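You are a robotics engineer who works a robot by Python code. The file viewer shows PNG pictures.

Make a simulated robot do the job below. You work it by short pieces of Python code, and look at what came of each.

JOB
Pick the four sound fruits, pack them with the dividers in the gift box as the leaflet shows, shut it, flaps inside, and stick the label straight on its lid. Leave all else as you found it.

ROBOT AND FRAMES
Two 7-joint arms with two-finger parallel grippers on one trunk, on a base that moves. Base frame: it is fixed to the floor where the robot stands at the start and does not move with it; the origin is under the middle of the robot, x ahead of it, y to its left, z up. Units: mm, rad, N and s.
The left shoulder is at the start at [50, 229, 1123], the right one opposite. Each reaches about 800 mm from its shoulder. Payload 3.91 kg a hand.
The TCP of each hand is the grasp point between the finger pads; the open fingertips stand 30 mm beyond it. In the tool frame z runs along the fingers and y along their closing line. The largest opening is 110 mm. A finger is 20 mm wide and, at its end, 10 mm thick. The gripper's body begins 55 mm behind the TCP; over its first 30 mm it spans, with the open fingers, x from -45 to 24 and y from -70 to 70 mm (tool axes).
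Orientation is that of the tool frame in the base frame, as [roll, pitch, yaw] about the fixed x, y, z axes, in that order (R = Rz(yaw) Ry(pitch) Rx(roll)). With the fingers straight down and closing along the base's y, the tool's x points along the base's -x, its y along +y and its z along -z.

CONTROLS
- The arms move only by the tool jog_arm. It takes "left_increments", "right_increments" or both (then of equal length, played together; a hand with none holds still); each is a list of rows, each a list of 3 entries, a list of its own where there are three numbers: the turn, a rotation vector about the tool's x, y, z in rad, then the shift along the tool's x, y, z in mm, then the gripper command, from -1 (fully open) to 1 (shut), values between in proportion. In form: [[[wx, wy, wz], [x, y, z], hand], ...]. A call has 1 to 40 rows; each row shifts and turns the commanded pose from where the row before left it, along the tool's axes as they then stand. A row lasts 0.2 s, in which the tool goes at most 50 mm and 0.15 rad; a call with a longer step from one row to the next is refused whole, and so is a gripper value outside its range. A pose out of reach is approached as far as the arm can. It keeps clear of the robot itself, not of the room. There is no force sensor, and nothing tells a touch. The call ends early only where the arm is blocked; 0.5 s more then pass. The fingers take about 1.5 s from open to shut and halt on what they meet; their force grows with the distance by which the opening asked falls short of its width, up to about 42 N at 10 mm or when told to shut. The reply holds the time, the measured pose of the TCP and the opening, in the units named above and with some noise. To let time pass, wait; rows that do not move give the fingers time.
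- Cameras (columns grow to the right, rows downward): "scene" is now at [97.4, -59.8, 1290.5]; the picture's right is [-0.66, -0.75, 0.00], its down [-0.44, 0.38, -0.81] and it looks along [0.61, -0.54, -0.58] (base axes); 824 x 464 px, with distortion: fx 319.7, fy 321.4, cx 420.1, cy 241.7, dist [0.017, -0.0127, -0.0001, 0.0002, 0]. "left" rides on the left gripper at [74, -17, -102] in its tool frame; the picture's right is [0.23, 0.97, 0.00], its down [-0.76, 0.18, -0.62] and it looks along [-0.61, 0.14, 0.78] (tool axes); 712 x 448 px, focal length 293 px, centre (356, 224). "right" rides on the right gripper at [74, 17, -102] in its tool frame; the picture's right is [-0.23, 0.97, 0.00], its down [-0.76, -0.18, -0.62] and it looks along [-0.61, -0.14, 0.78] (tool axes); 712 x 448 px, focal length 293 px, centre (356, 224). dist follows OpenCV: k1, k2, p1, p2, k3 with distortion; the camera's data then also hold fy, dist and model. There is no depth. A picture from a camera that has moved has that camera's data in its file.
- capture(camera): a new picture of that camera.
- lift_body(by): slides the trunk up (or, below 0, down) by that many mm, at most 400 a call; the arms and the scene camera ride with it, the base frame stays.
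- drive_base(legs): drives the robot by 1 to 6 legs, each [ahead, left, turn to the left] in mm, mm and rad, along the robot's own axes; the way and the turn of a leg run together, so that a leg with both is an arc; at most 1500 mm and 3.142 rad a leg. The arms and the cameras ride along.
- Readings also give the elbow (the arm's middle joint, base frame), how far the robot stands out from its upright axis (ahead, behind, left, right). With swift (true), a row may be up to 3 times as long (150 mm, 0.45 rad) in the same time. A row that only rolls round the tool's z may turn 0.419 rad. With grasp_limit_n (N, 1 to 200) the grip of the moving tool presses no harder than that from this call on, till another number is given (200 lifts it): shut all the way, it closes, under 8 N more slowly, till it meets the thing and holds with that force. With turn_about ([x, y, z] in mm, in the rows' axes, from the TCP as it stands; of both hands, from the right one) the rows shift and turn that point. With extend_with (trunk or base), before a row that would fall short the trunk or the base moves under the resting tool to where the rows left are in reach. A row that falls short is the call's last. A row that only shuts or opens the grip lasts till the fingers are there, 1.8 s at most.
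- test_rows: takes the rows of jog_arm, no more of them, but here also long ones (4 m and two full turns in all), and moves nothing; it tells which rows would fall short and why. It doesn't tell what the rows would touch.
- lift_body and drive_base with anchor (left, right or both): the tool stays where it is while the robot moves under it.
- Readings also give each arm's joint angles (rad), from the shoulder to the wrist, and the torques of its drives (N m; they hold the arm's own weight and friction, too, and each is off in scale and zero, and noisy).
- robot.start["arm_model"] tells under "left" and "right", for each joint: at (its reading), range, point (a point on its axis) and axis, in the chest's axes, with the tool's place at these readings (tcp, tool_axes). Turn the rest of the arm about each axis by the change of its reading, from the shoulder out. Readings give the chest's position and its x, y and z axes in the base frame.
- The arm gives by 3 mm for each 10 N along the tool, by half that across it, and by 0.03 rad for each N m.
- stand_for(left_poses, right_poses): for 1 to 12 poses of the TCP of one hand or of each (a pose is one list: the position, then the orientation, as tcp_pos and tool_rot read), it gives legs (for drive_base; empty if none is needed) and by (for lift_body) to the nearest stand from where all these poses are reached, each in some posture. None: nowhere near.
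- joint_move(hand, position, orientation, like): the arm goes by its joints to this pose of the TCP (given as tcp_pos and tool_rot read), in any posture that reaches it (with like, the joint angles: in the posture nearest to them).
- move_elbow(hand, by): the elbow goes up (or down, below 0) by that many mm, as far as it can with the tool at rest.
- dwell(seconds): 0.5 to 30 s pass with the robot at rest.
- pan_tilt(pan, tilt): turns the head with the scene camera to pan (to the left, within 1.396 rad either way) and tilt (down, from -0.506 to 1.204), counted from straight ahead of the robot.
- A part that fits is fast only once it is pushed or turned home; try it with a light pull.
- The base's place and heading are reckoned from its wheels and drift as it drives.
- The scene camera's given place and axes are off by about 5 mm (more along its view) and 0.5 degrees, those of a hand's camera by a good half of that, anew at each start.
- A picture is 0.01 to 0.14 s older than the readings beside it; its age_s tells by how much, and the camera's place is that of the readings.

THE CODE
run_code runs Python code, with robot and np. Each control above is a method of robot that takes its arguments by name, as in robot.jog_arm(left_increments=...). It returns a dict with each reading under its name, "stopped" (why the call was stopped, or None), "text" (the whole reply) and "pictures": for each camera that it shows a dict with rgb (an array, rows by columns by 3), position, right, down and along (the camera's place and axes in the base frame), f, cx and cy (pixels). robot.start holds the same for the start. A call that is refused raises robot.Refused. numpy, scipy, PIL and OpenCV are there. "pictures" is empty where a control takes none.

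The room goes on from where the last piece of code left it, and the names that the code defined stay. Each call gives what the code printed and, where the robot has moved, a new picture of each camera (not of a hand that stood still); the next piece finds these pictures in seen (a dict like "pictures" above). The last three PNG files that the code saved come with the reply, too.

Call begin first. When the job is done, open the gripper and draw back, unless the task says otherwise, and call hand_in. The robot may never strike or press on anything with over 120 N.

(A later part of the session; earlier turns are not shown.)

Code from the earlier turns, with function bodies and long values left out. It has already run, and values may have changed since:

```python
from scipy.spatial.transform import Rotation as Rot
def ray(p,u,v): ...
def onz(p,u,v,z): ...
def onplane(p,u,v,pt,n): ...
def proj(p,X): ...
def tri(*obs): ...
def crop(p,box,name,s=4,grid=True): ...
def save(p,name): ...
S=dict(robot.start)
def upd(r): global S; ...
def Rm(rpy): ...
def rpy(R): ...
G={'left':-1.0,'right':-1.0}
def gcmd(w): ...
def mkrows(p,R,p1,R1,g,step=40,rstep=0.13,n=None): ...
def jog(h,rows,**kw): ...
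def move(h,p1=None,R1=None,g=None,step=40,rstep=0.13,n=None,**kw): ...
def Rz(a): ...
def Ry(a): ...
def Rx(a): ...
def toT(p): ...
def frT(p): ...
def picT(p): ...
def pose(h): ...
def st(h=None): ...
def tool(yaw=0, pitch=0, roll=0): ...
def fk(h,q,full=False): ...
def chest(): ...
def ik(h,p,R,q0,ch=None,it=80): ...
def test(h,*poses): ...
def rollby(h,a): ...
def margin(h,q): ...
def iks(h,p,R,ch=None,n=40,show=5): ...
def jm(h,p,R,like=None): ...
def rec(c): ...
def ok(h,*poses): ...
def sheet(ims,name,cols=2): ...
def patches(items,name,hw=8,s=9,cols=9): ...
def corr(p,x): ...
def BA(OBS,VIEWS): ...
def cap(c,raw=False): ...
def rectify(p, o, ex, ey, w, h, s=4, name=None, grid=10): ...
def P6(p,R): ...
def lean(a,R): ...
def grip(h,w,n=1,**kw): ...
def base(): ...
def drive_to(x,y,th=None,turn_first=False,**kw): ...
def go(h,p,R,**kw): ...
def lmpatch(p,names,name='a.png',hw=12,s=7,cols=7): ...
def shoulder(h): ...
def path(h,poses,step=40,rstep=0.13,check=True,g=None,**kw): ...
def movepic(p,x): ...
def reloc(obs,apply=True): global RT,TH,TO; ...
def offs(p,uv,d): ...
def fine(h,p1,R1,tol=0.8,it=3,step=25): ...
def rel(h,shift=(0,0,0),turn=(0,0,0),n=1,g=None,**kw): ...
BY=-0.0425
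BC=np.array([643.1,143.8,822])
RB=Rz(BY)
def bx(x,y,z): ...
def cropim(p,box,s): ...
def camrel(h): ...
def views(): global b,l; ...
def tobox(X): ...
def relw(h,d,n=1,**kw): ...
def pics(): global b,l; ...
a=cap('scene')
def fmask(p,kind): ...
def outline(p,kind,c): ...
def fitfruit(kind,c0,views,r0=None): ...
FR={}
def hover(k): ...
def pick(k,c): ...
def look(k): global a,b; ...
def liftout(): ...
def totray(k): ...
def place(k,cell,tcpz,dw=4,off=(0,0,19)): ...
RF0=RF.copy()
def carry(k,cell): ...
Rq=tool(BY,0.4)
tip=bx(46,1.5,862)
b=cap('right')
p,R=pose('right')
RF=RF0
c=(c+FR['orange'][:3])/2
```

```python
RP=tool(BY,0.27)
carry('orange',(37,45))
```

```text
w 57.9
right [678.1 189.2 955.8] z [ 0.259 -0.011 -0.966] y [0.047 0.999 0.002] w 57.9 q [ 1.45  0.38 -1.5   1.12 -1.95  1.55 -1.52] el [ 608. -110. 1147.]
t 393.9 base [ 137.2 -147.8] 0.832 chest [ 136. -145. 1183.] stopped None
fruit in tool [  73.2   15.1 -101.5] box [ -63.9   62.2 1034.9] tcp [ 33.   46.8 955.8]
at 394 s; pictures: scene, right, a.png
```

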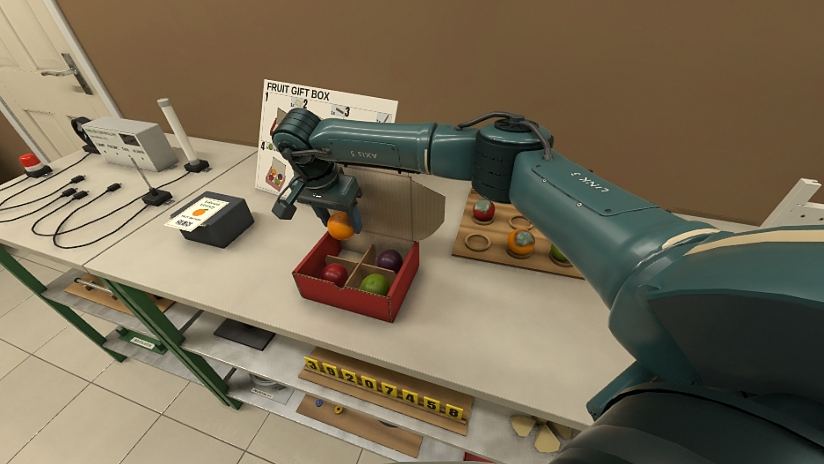

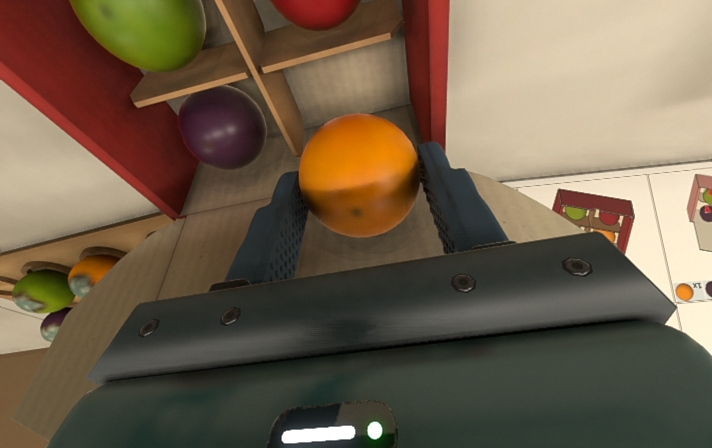

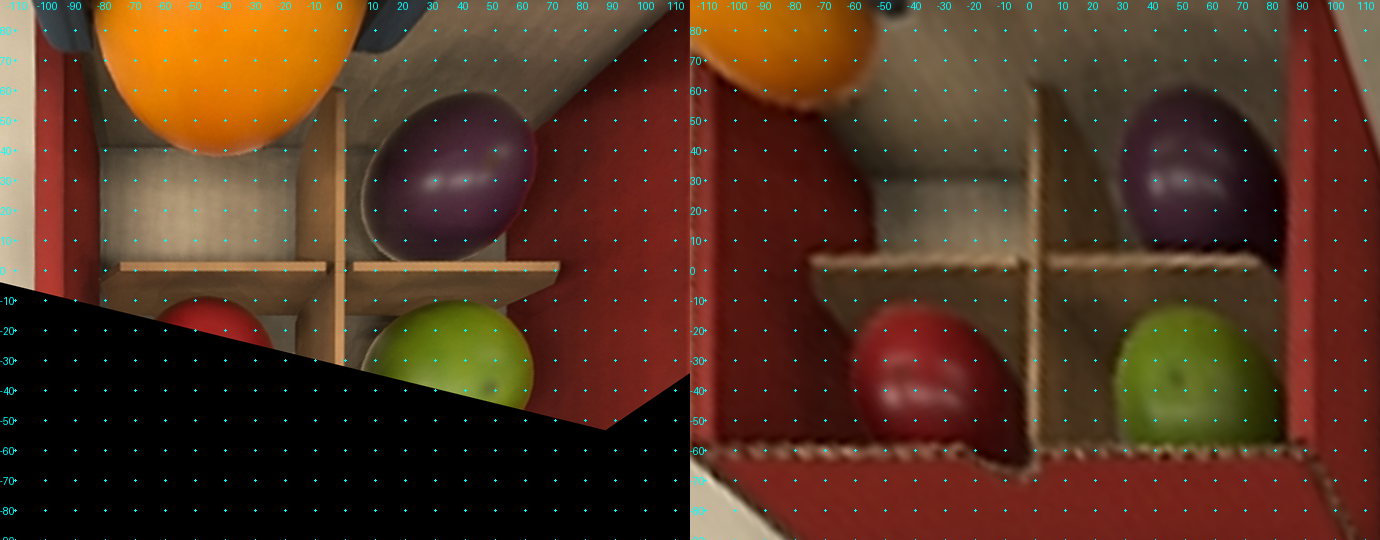

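```python
relw('right',(-1,-3.3,-35),n=4); upd(robot.dwell(seconds=0.5)); print(tobox(pose('right')[0]),S['right_joint torques']); i0=cap('right')['rgb']
relw('right',(0,0,-25),n=5); upd(robot.dwell(seconds=0.5)); print(tobox(pose('right')[0]),S['right_joint torques']); i1=cap('right')['rgb']
relw('right',(0,0,-12),n=4); upd(robot.dwell(seconds=0.5)); print(tobox(pose('right')[0]),S['right_joint torques']); b=cap('right')
sheet([i0,i1],'a.png'); crop(b,(220,80,520,280),'b.png',4)
```

```text
[ 33.44   43.621 920.8  ] [17.42, 0.91, 6.37, 1.08, -0.26, 0.12, 0.04]
[ 31.881  43.755 895.9  ] [16.82, 0.75, 6.37, 1.01, -0.25, 0.11, 0.03]
[ 31.861  43.532 884.   ] [17.43, 0.94, 6.15, 1.16, -0.27, 0.1, 0.04]
at 399 s; pictures: scene, right, a.png, b.png
```

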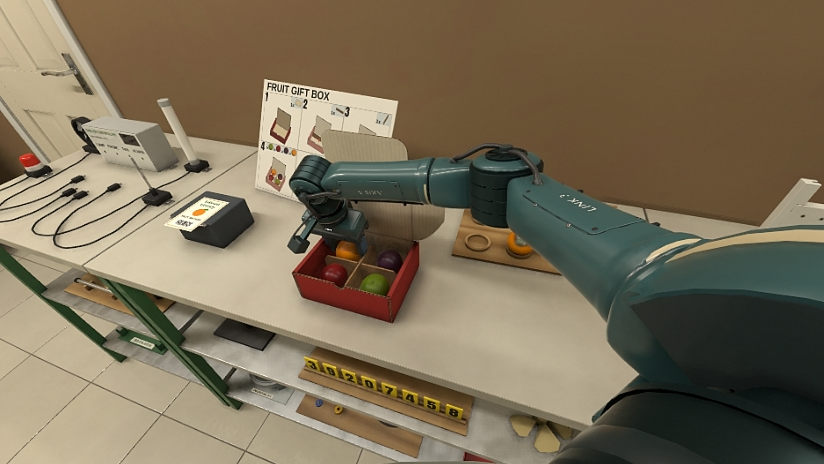

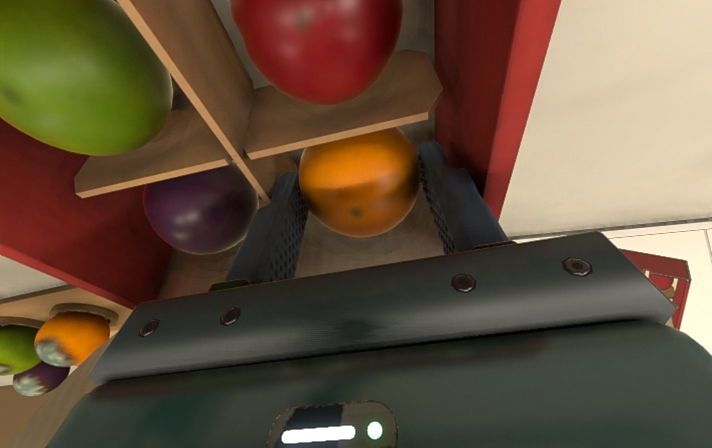

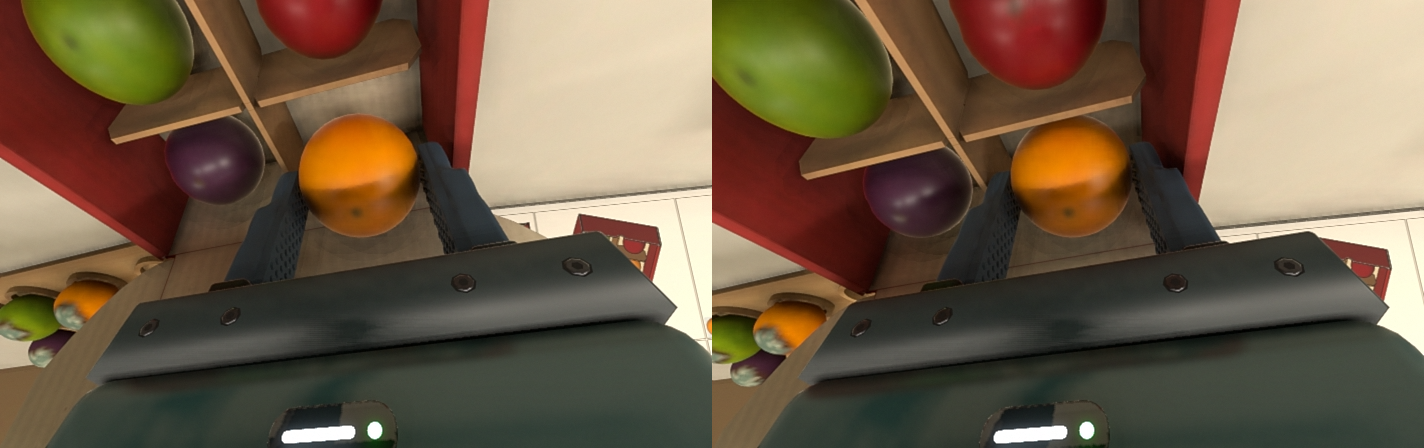

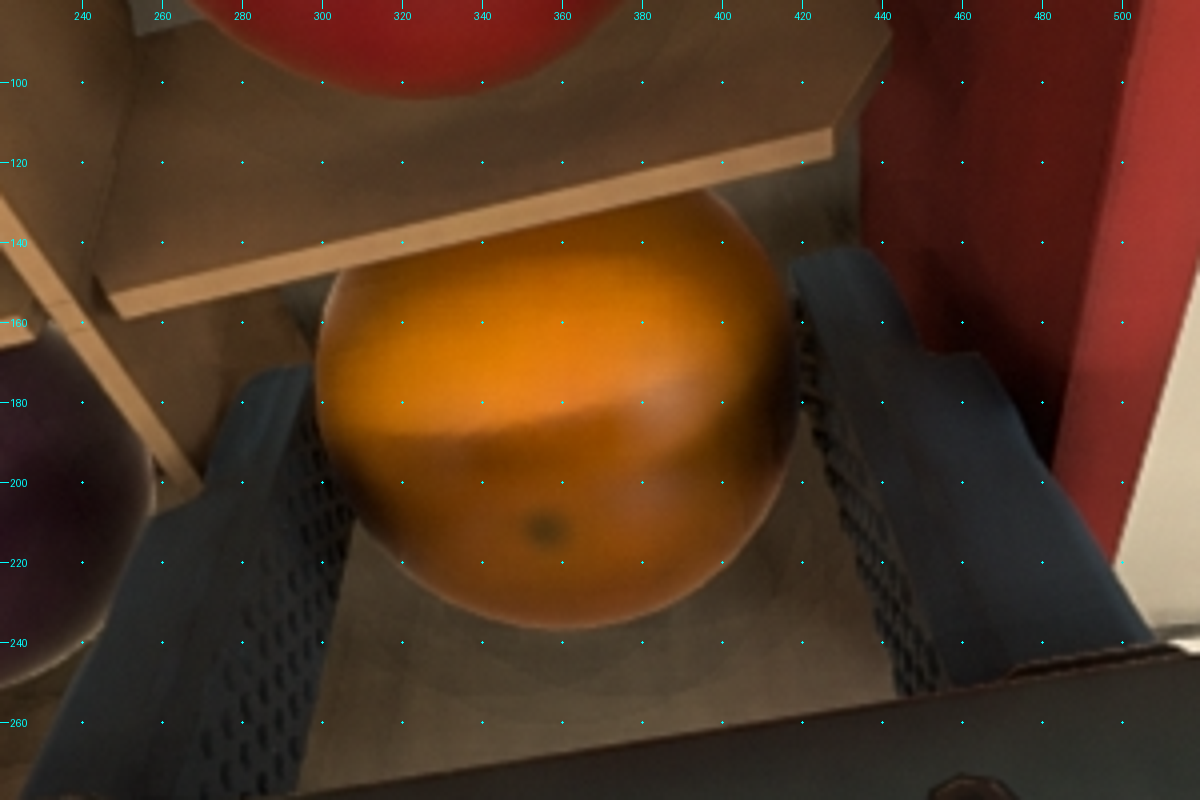

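```python
relw('right',(0,0,-6),n=3); upd(robot.dwell(seconds=0.5)); print(tobox(pose('right')[0]),S['right_joint torques']); i0=cap('right')['rgb']
print(grip('right',61.3)); upd(robot.dwell(seconds=1)); i1=cap('right')['rgb']; sheet([i0,i1],'b.png')
liftout()
```

```text
[ 31.377  43.125 878.4  ] [16.89, 1.03, 6.2, 1.05, -0.23, 0.08, 0.03]
61.1
at 405 s; pictures: scene, right, b.png, a.png
```

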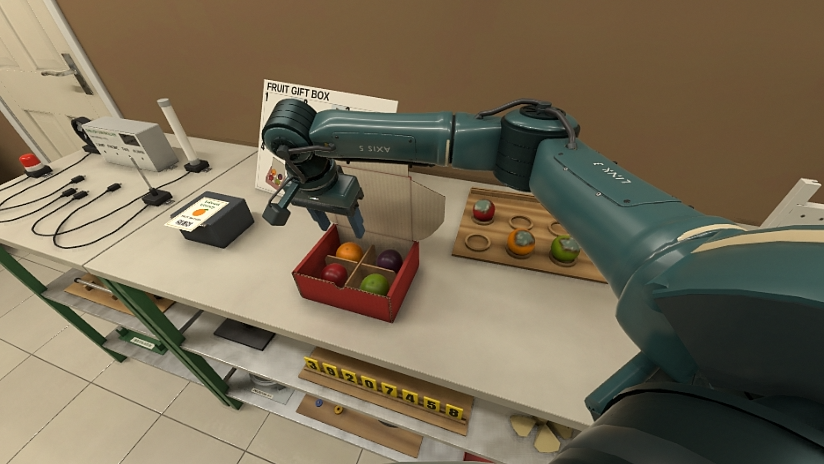

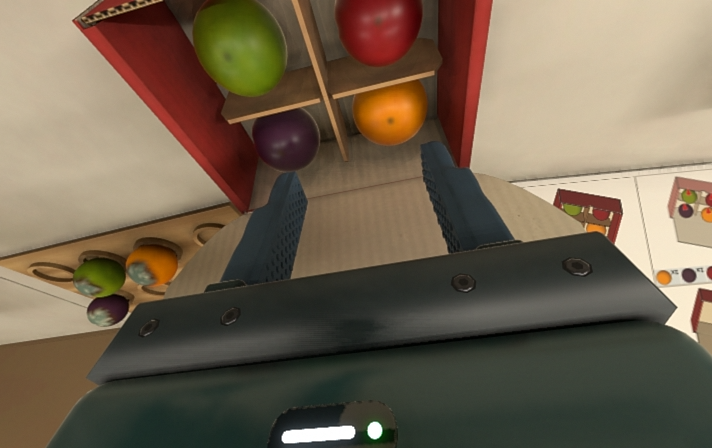

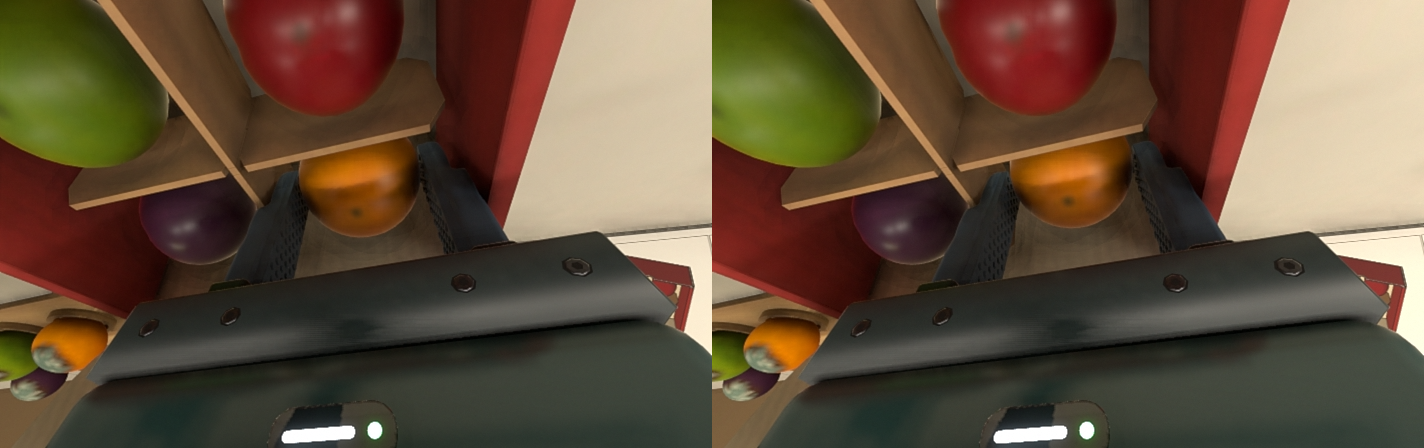

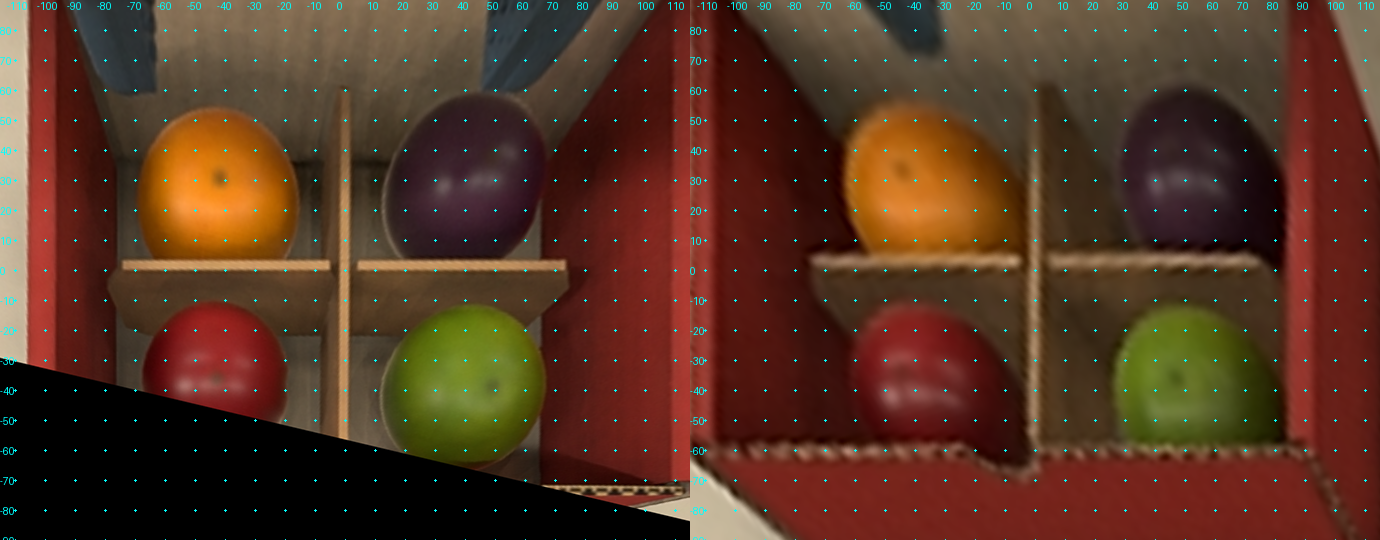

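```python
path('right',[([570,40,1050],RP),([570,-200,1080],tool(0,0.25))])
r=upd(robot.lift_body(by=50))
drive_to(base()[0],base()[1],-0.06,turn_first=True,anchor='right')
go('right',[500,-400,1120],tool(0,0.25))
drive_to(110,150); st()
r=upd(robot.pan_tilt(pan=0,tilt=0.75))
a=cap('scene'); uva=lmpatch(a,['FLb','FRb','BLt','BRt','labFL','labFR','labBR','FLt','FRt','trFL','trFR'],'a.png')
```

```text
right hand would fall short: row 2 (row 2: joint 4 at its end (1 is at the shoulder); short by 48.0 mm and 0.017 rad; the last pose is in reach with the trunk moved by -50.0 mm; with extend_with the robot looks for a place from which the rows are in reach)
Traceback (most recent call last):
  File "code78", line 2, in <module>
    path('right',[([570,40,1050],RP),([570,-200,1080],tool(0,0.25))])
    ~~~~^^^^^^^^^^^^^^^^^^^^^^^^^^^^^^^^^^^^^^^^^^^^^^^^^^^^^^^^^^^^^
  File "code30", line 5, in path
    if check and not ok(h,*poses): raise RuntimeError('not in reach')
                                   ^^^^^^^^^^^^^^^^^^^^^^^^^^^^^^^^^^
RuntimeError: not in reach
at 405 s; pictures: scene
```

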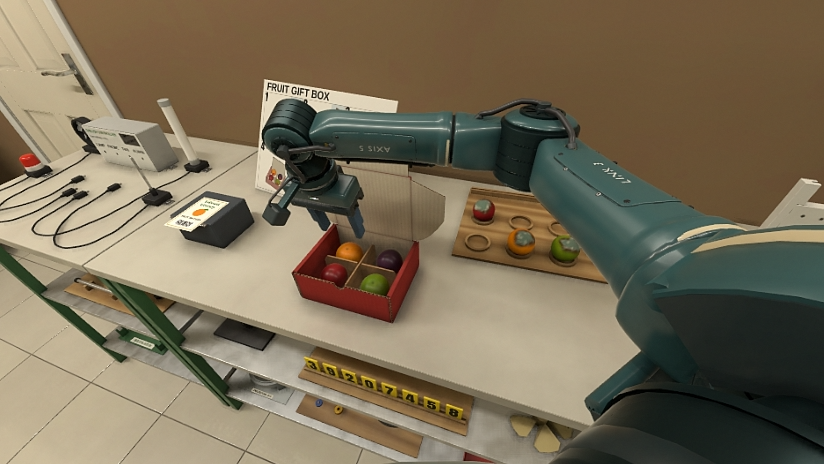

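```python
path('right',[([590,40,1040],RP),([640,-220,1050],tool(0,0.25))])
r=upd(robot.lift_body(by=50))
drive_to(base()[0],base()[1],-0.06,turn_first=True,anchor='right')
go('right',[520,-400,1120],tool(0,0.25))
drive_to(110,150); st()
r=upd(robot.pan_tilt(pan=0,tilt=0.75))
a=cap('scene'); uva=lmpatch(a,['FLb','FRb','BLt','BRt','labFL','labFR','labBR','FLt','FRt','trFL','trFR'],'a.png')
```

```text
path err right [0.027 2.19  3.9  ] 0.007
drive [[0.0, 0.0, -0.892]] -> [ 138.903 -148.044   -0.045] dt 7.6 None
drive [[-42.243, 296.447, 0.0]] -> [111.875 153.651  -0.054] dt 3.3 None
left [ 442.9  495.4 1149.9] z [ 0.441 -0.181 -0.879] y [-0.383 -0.924 -0.002] w 109.8 q [ 1.3   1.93 -1.02  2.44 -1.39  1.2   0.23] el [ 104.  686. 1276.]
right [ 492.7  -98.6 1119.4] z [ 0.248 -0.003 -0.969] y [ 0.012  1.    -0.001] w 61.1 q [ 1.54  1.1  -1.31  2.23 -1.66  1.65 -2.07] el [ 289. -352. 1242.]
t 421.7 base [111.9 153.7] -0.054 chest [ 111.  157. 1241.] stopped None
at 423 s; pictures: scene, right, left, a.png
```

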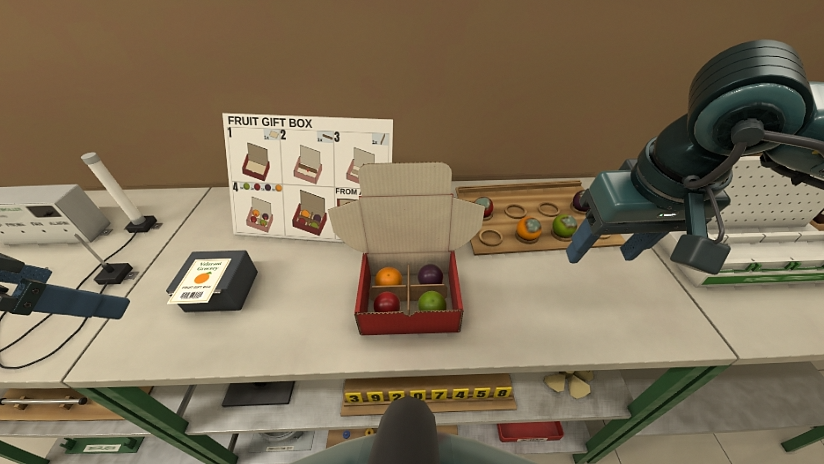

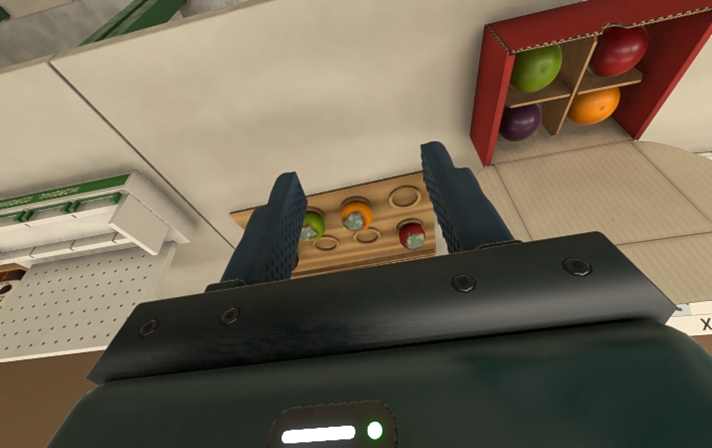

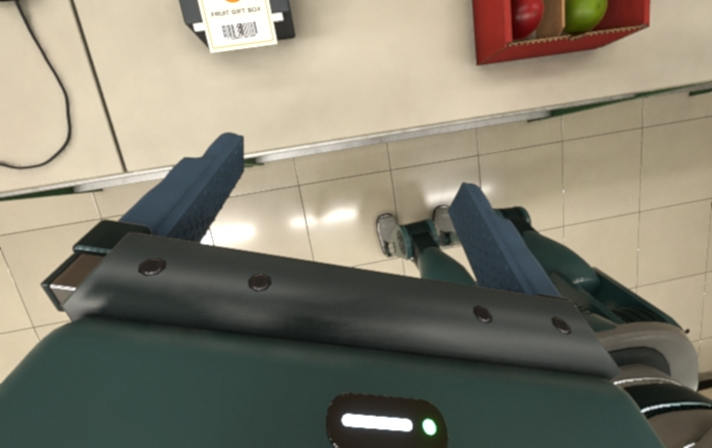

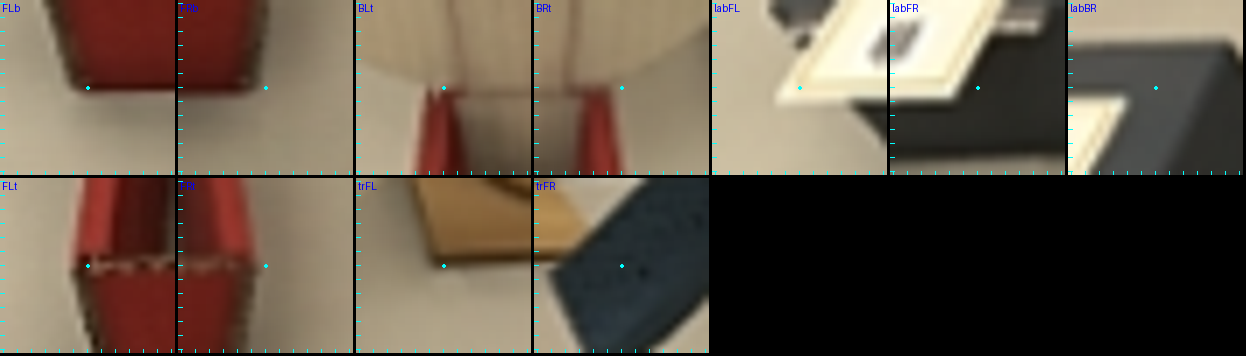

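```python
obs=offs(a,uva,dict(FLb=(-2.2,.4),FRb=(-1.6,.6),BLt=(-2.3,0),BRt=(-1.8,-.2),labFL=(-3.7,2.3),labFR=(-3.1,1.8),labBR=(-3.7,1.4),FLt=(-2.3,0),FRt=(-1.4,0),trFL=(-1.8,0)))
reloc(obs); print(base())
rollby('right',np.pi); grip('right',110)
go('right',bx(-110,-230,1060),tool(0.9+BY,1.15,np.pi))
go('left',bx(-110,230,1060),tool(-0.9+BY,1.15,np.pi)); upd(robot.dwell(seconds=0.5)); st()
W=dict(r1=cap('right'),l1=cap('left'),s1=cap('scene'))
```

```text
drift [-0.738  1.374 -0.009] res [ 0.2  0.2 -0.1 -0.3 -0.   0.3 -0.2  0.1  0.1 -0.1  0.   0.   0.3  0.   0.1  0.4 -0.3 -0.  -0.2 -0.1]
[112.509 154.26   -0.063]
left [ 543.2  379.4 1059.4] z [ 0.535 -0.739 -0.409] y [-0.811 -0.585 -0.001] w 109.8 q [ 1.2   1.57 -1.58  2.19 -0.78  0.24 -1.1 ] el [ 211.  692. 1230.]
right [ 523.1  -80.8 1061.6] z [ 0.594  0.691 -0.412] y [ 0.759 -0.651  0.003] w 109.9 q [ 1.    1.46 -1.33  2.2  -1.15  0.25 -0.73] el [ 174. -383. 1216.]
t 431.9 base [112.5 154.3] -0.063 chest [ 112.  159. 1237.] stopped None
at 432 s; pictures: scene, right, left
```

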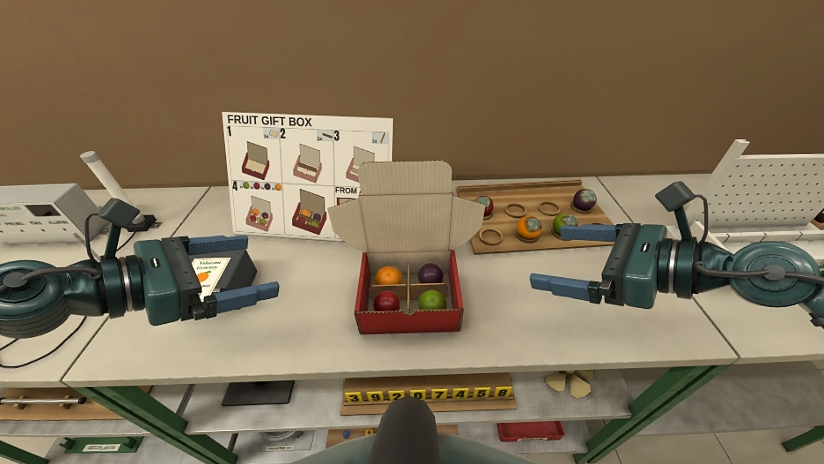

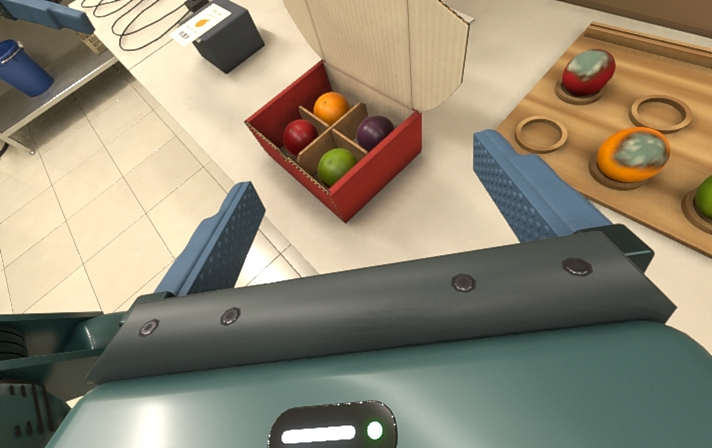

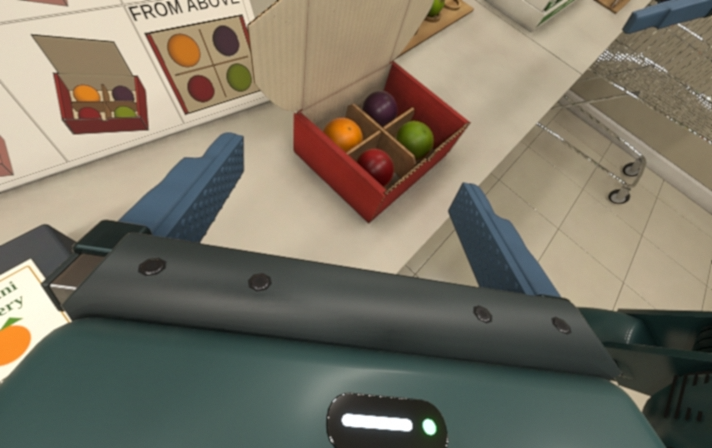

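```python
go('right',bx(10,-270,1020),tool(1.4+BY,1.5,np.pi))
go('left',bx(10,270,1020),tool(-1.4+BY,1.5,np.pi)); upd(robot.dwell(seconds=0.5)); st()
W.update(r2=cap('right'),l2=cap('left'))
crop(W['r2'],(260,0,520,240),'a.png',4); crop(W['l2'],(200,0,460,240),'b.png',4); crop(W['s1'],(320,150,500,340),'c.png',6)
```

```text
left [ 662.6  412.  1020.8] z [ 0.131 -0.989 -0.068] y [-0.991 -0.131  0.001] w 109.8 q [ 1.09  0.97 -1.48  1.03 -0.03  1.3  -1.97] el [ 361.  618. 1155.]
right [ 642.3 -125.9 1022.4] z [ 0.207  0.976 -0.067] y [ 0.978 -0.207  0.002] w 109.9 q [ 0.89  0.82 -1.02  0.99 -0.4   1.32 -1.79] el [ 313. -301. 1108.]
t 435.9 base [112.5 154.3] -0.063 chest [ 111.  160. 1241.] stopped None
at 436 s; pictures: scene, right, left, a.png, b.png, c.png
```

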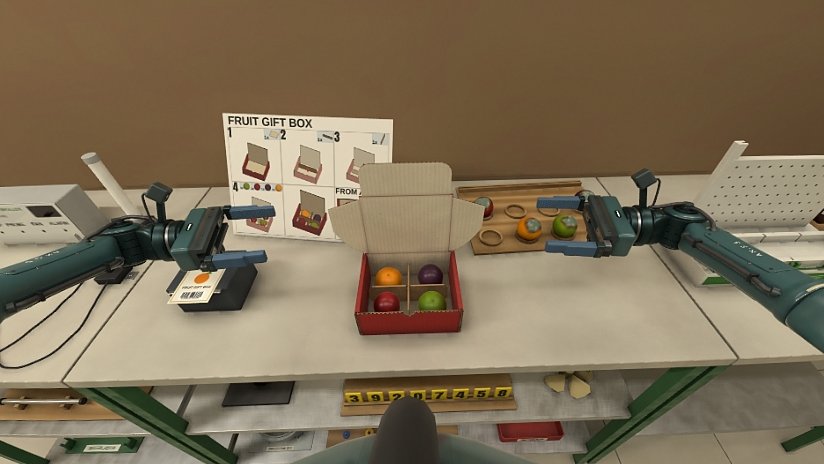

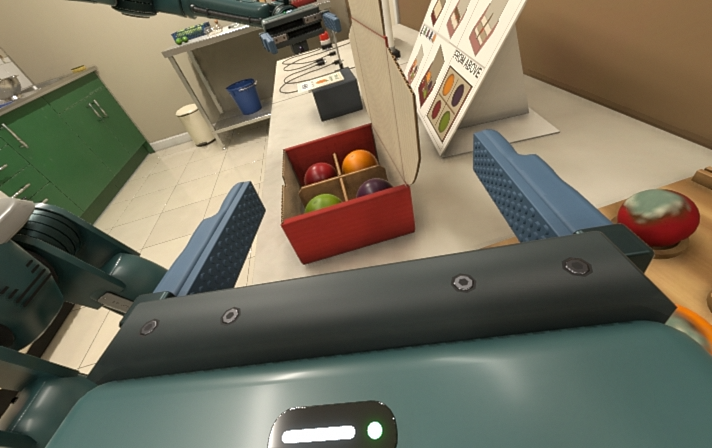

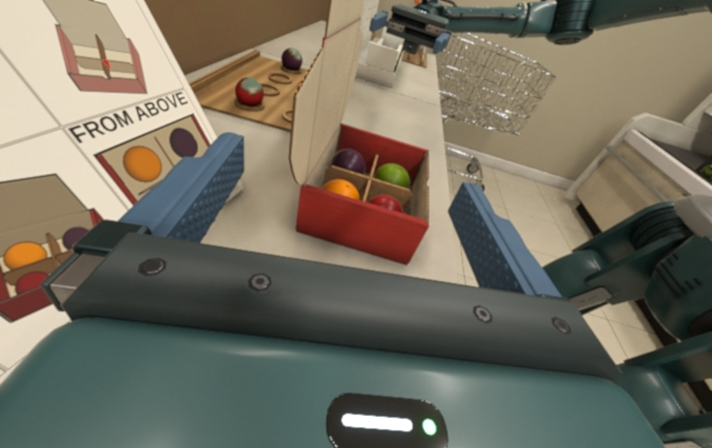

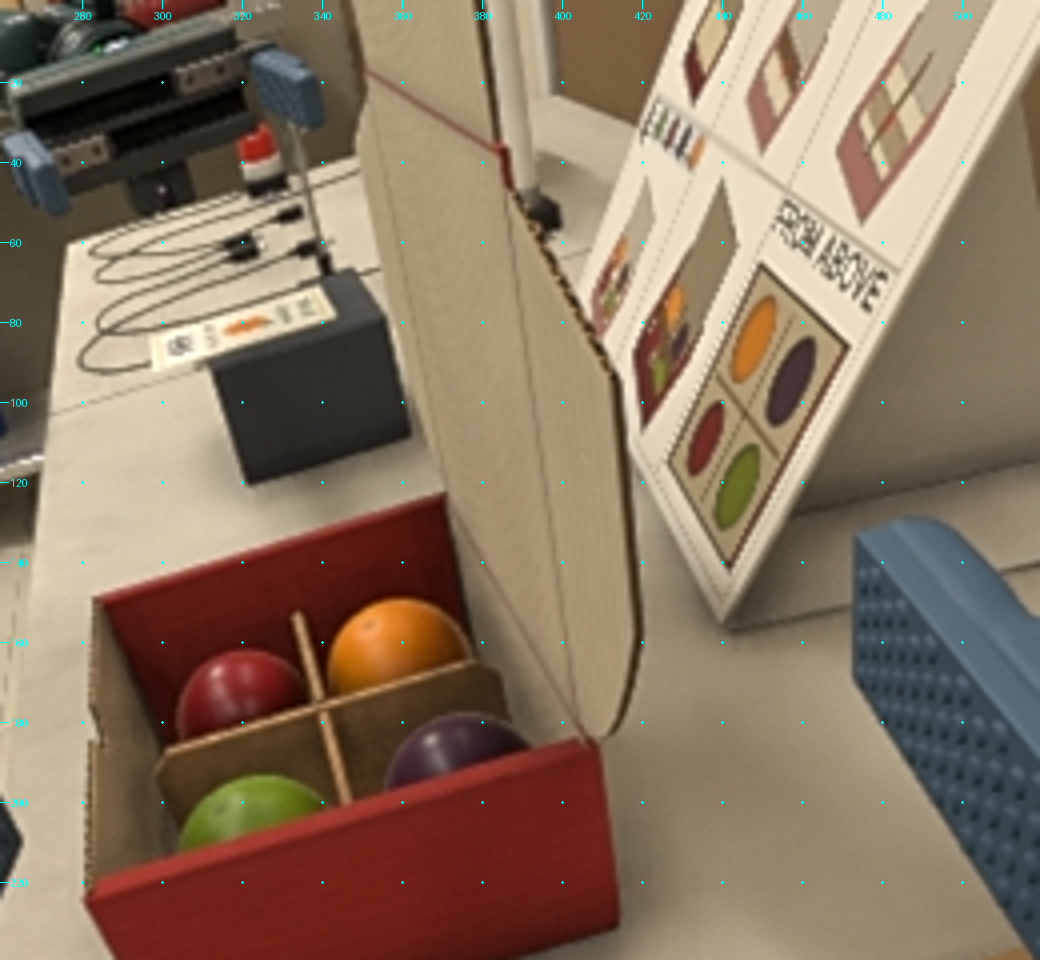

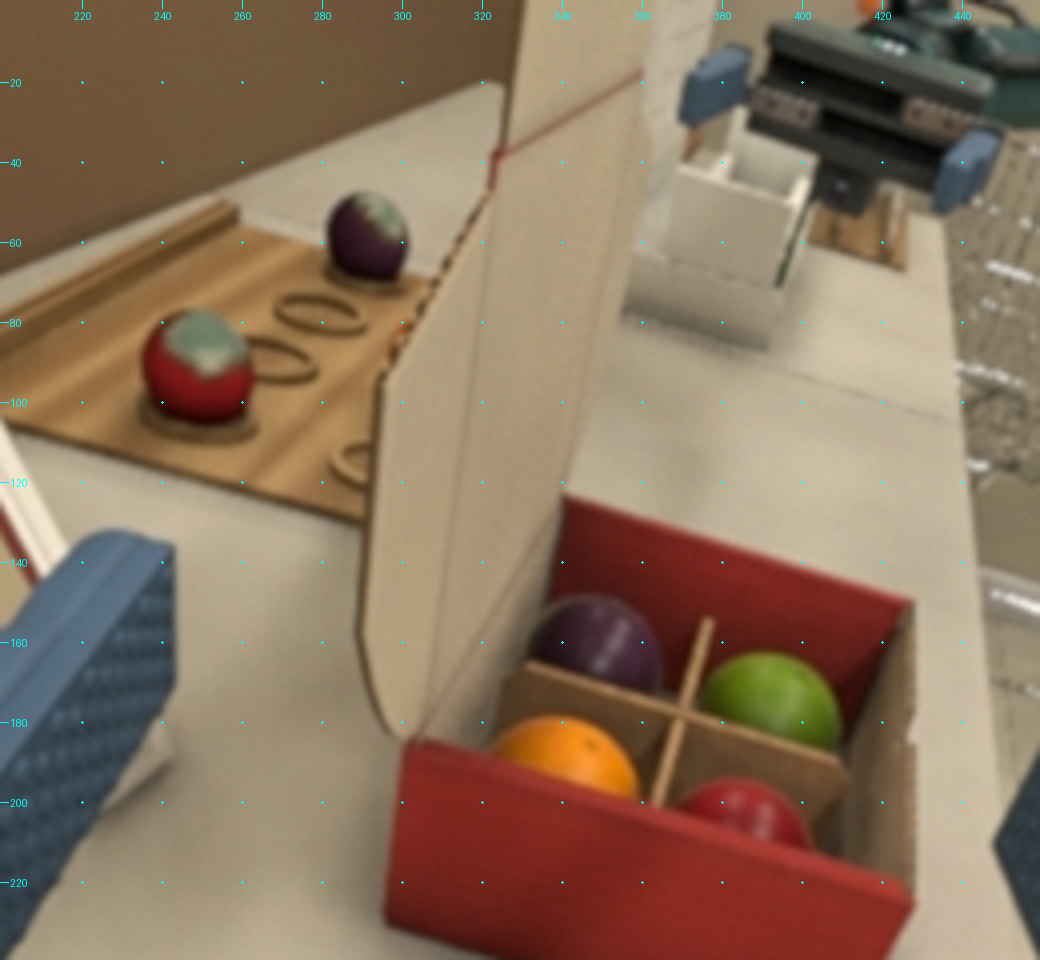

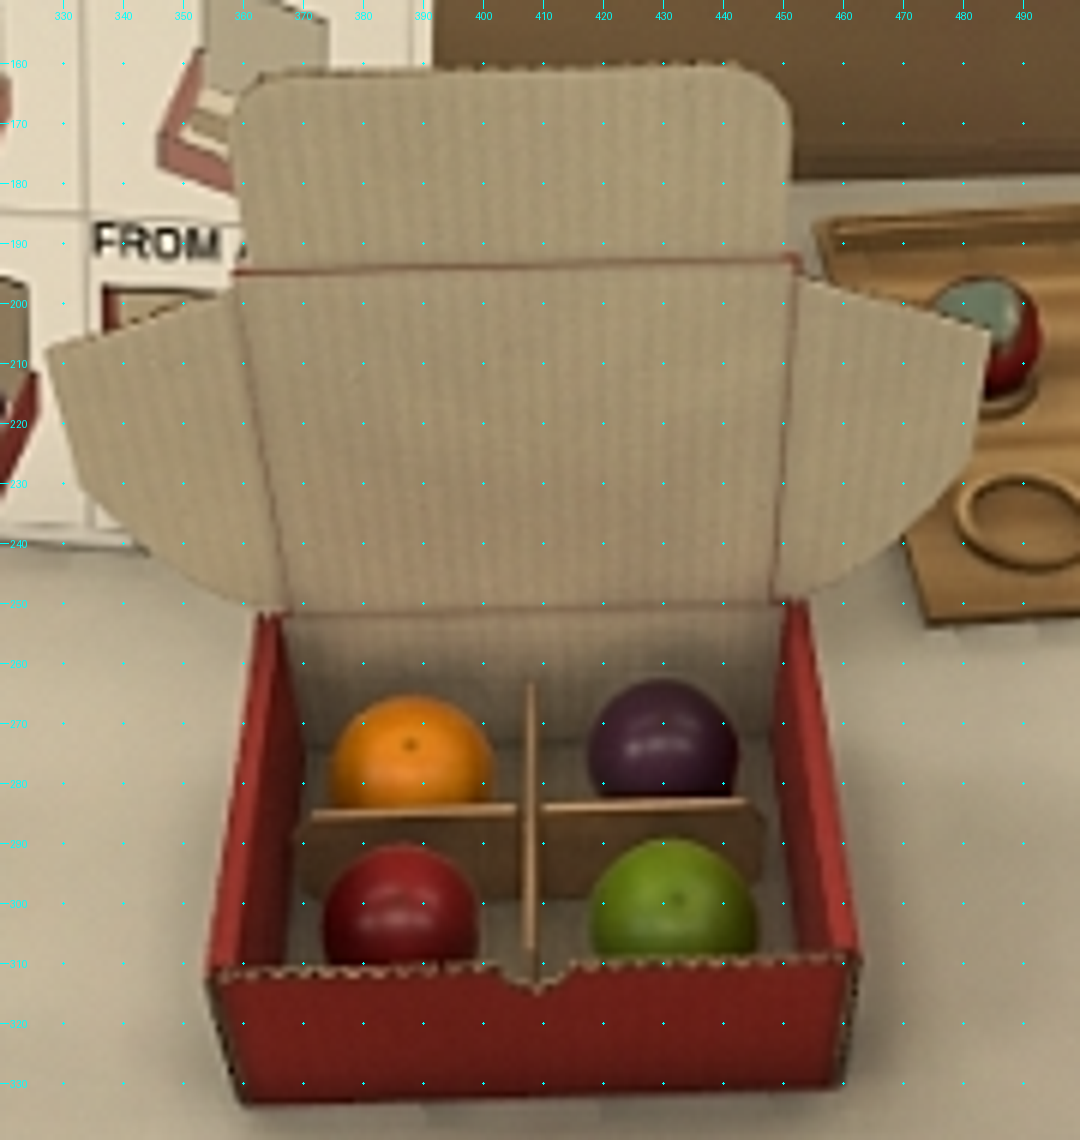

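```python
r2,l2,s1=W['r2'],W['l2'],W['s1']
for n,o in dict(TR=[(r2,385,37.5),(l2,360,17),(s1,452.5,192.5)],TL=[(r2,350.5,17),(l2,323.5,38),(s1,358.3,195)],fR=[(r2,414,95),(s1,484.5,205)],fL=[(l2,295,95),(s1,327.2,208.3)],
  FRt=[(r2,280.7,224),(l2,428,149.5),(s1,462.7,309)],FLt=[(r2,282.5,149),(l2,428,225),(s1,353.6,312)],BRt=[(r2,409,184.5),(l2,340,122.7),(s1,453.6,249.5)],BLt=[(r2,370.5,122.5),(l2,300.5,184.5),(s1,362.2,251.6)],
  cross=[(r2,339,176),(l2,369.7,178.5),(s1,407.8,284)],Aleft=[(r2,333.5,152.5),(s1,371.5,285.5)],Aright=[(l2,376.5,154),(s1,443.8,283)]).items():
    X,e=tri(*o); print(n,tobox(X).round(1),e)
_=rectify(s1,bx(76,0,0),-RB[:,1],[0,0,1],(-165,165),(880,1120),4,'a.png')
```

```text
TR [  75.3  -87.7 1045.5] [1.6, 0.4, 0.5]
TL [  75.7   87.1 1045. ] [1.1, 1.0, 0.3]
fR [  76.  -151.3 1015.3] [0.3, 0.1]
fL [  76.6  150.3 1016.2] [0.1, 0.0]
FRt [-77.9 -99.4 896.9] [0.2, 0.3, 0.2]
FLt [-77.4  99.1 896.4] [0.5, 0.1, 0.4]
BRt [ 75.8 -99.  897.2] [0.8, 0.7, 0.2]
BLt [ 76.2  98.4 897.2] [1.3, 1.4, 0.5]
cross [  1.6   1.8 873.9] [0.7, 0.6, 0.6]
Aleft [  1.6  75.8 874.5] [0.2, 0.1]
Aright [  1.9 -72.7 875.1] [0.0, 0.0]
at 436 s; pictures: a.png
```

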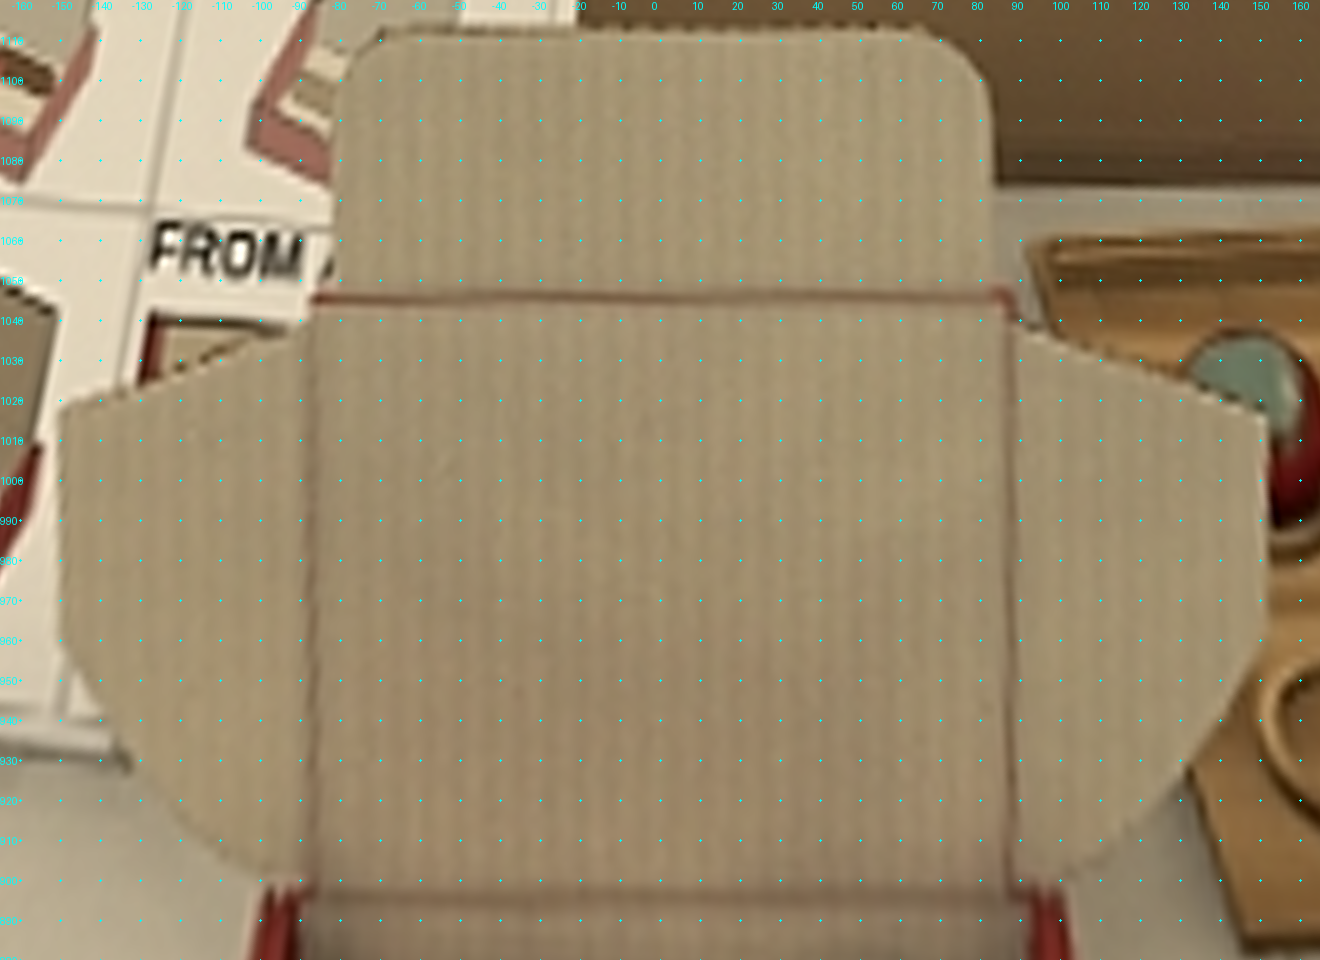

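```python
def fork(h,phi,r=25,z=990,beta=0.6,back=0):
    sg=-1 if h=='right' else 1
    d=np.array([-np.sin(phi),sg*np.cos(phi),0]); C=np.array([76.3,sg*87.5,0])+r*d
    R=tool(BY-sg*(np.pi/2-phi),np.pi/2-beta,np.pi)
    return bx(C[0],C[1],z)-(30+back)*R[:,2],R
grip('right',24)
ps=[fork('right',0,back=70),fork('right',0)]+[fork('right',np.radians(a)) for a in range(15,146,15)]
print([tobox(p).round(0) for p,R in ps]); print(ok('right',*ps))
ps=[fork('left',0,back=70),fork('left',0)]+[fork('left',np.radians(a)) for a in range(15,146,15)]
print(ok('left',*ps))
print('leaflet',[tobox(onz(W['r2'],*uv,822)).round(0) for uv in [(441,156),(404,72)]])
```

```text
[array([  76., -195., 1046.]), array([  76., -137., 1007.]), array([  63., -136., 1007.]), array([  51., -131., 1007.]), array([  41., -123., 1007.]), array([  33., -112., 1007.]), array([  28., -100., 1007.]), array([  27.,  -88., 1007.]), array([  28.,  -75., 1007.]), array([  33.,  -63., 1007.]), array([  41.,  -52., 1007.])]
True
True
leaflet [array([175.,  54., 822.]), array([262., 538., 822.])]
at 441 s; pictures: scene, right
```

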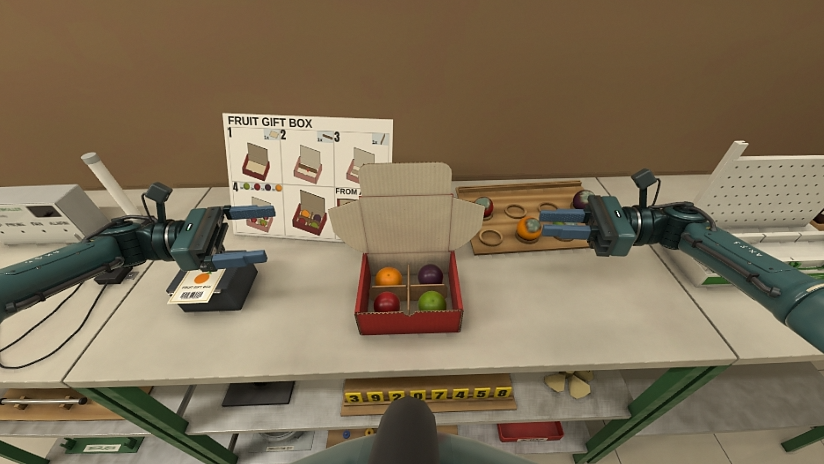

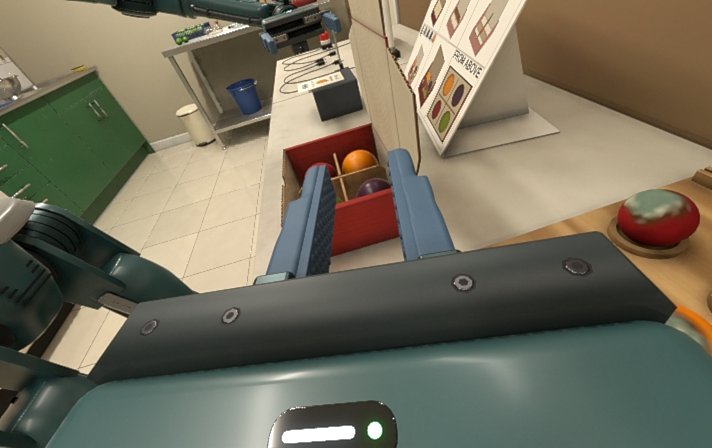

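```python
go('right',*fork('right',0,back=65)); upd(robot.dwell(seconds=0.5)); i0=cap('right')['rgb']
p,R=fork('right',0); fine('right',p,R,tol=1.2,it=2,step=15); st('right')
b=cap('right'); sheet([i0,b['rgb']],'a.png')
```

```text
move err right [ 2.097 -1.09  -3.341] 0.01
fine right [-1.  -0.6  0.6] [0.004 0.005 0.004] 1
right [ 712.5    2.8 1007.5] z [ 0.041  0.822 -0.568] y [ 0.999 -0.046  0.005] w 23.3 q [ 1.25  0.45 -1.31  0.79 -0.88  1.26 -1.5 ] el [ 415. -210. 1153.]
t 447.5 base [112.5 154.3] -0.063 chest [ 111.  160. 1241.] stopped None
at 448 s; pictures: scene, right, a.png
```

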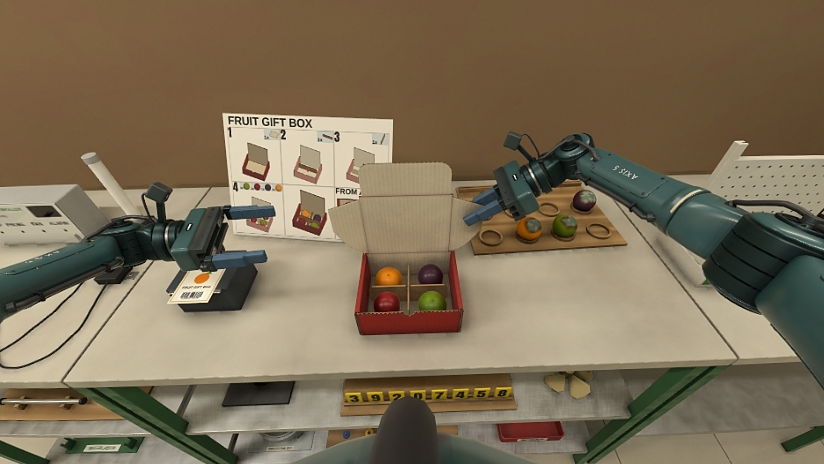

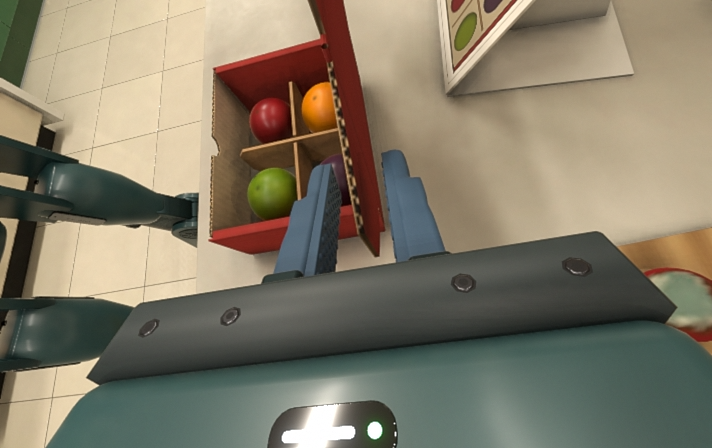

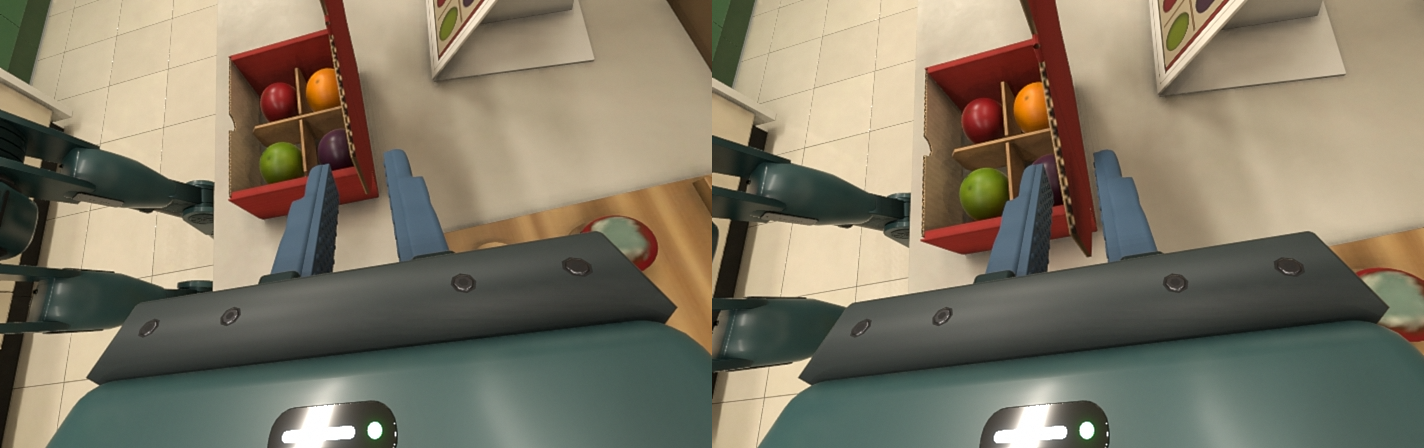

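```python
print(grip('right',5))
def swing(h,a0,a1,da=5,**kw):
    n=int(np.ceil(abs(a1-a0)/da)); A=np.radians(np.linspace(a0,a1,n+1))
    ps=[fork(h,a,**kw) for a in A]; rows=[]
    for (p0,R0),(p1,R1) in zip(ps[:-1],ps[1:]): rows+=mkrows(p0,R0,p1,R1,G[h],n=1)
    t=robot.test_rows(**{h+'_increments':rows[:40]})
    if 'every row is in reach' not in t['text']: raise RuntimeError(t['text'])
    r=jog(h,rows); upd(robot.dwell(seconds=0.5))
    p,R=pose(h); print(h,a1,'err',(p-ps[-1][0]).round(1),Rot.from_matrix(R@ps[-1][1].T).as_rotvec().round(3),'tq',S[h+'_joint torques'])
ims=[]
for a0,a1 in((0,30),(30,60),(60,90)):
    swing('right',a0,a1); ims+=[cap('right')['rgb'][:300],cropim(cap('scene'),(230,140,586,340),2)[50:350]]
sheet(ims,'a.png')
```

```text
7.1
right 30 err [ 0.6 -1.5  1.3] [-0.007  0.     0.005] tq [13.67, 1.62, 7.35, 1.85, 0.33, -0.57, 0.03]
right 60 err [-0.6 -1.2  0.2] [-0.007 -0.001 -0.001] tq [13.3, 0.99, 7.54, 2.1, -0.35, -0.52, -0.01]
right 90 err [-1.5 -1.7 -1.7] [-0.002 -0.004 -0.001] tq [13.05, 0.11, 7.1, 1.92, -0.69, -0.18, -0.02]
at 456 s; pictures: scene, right, a.png
```

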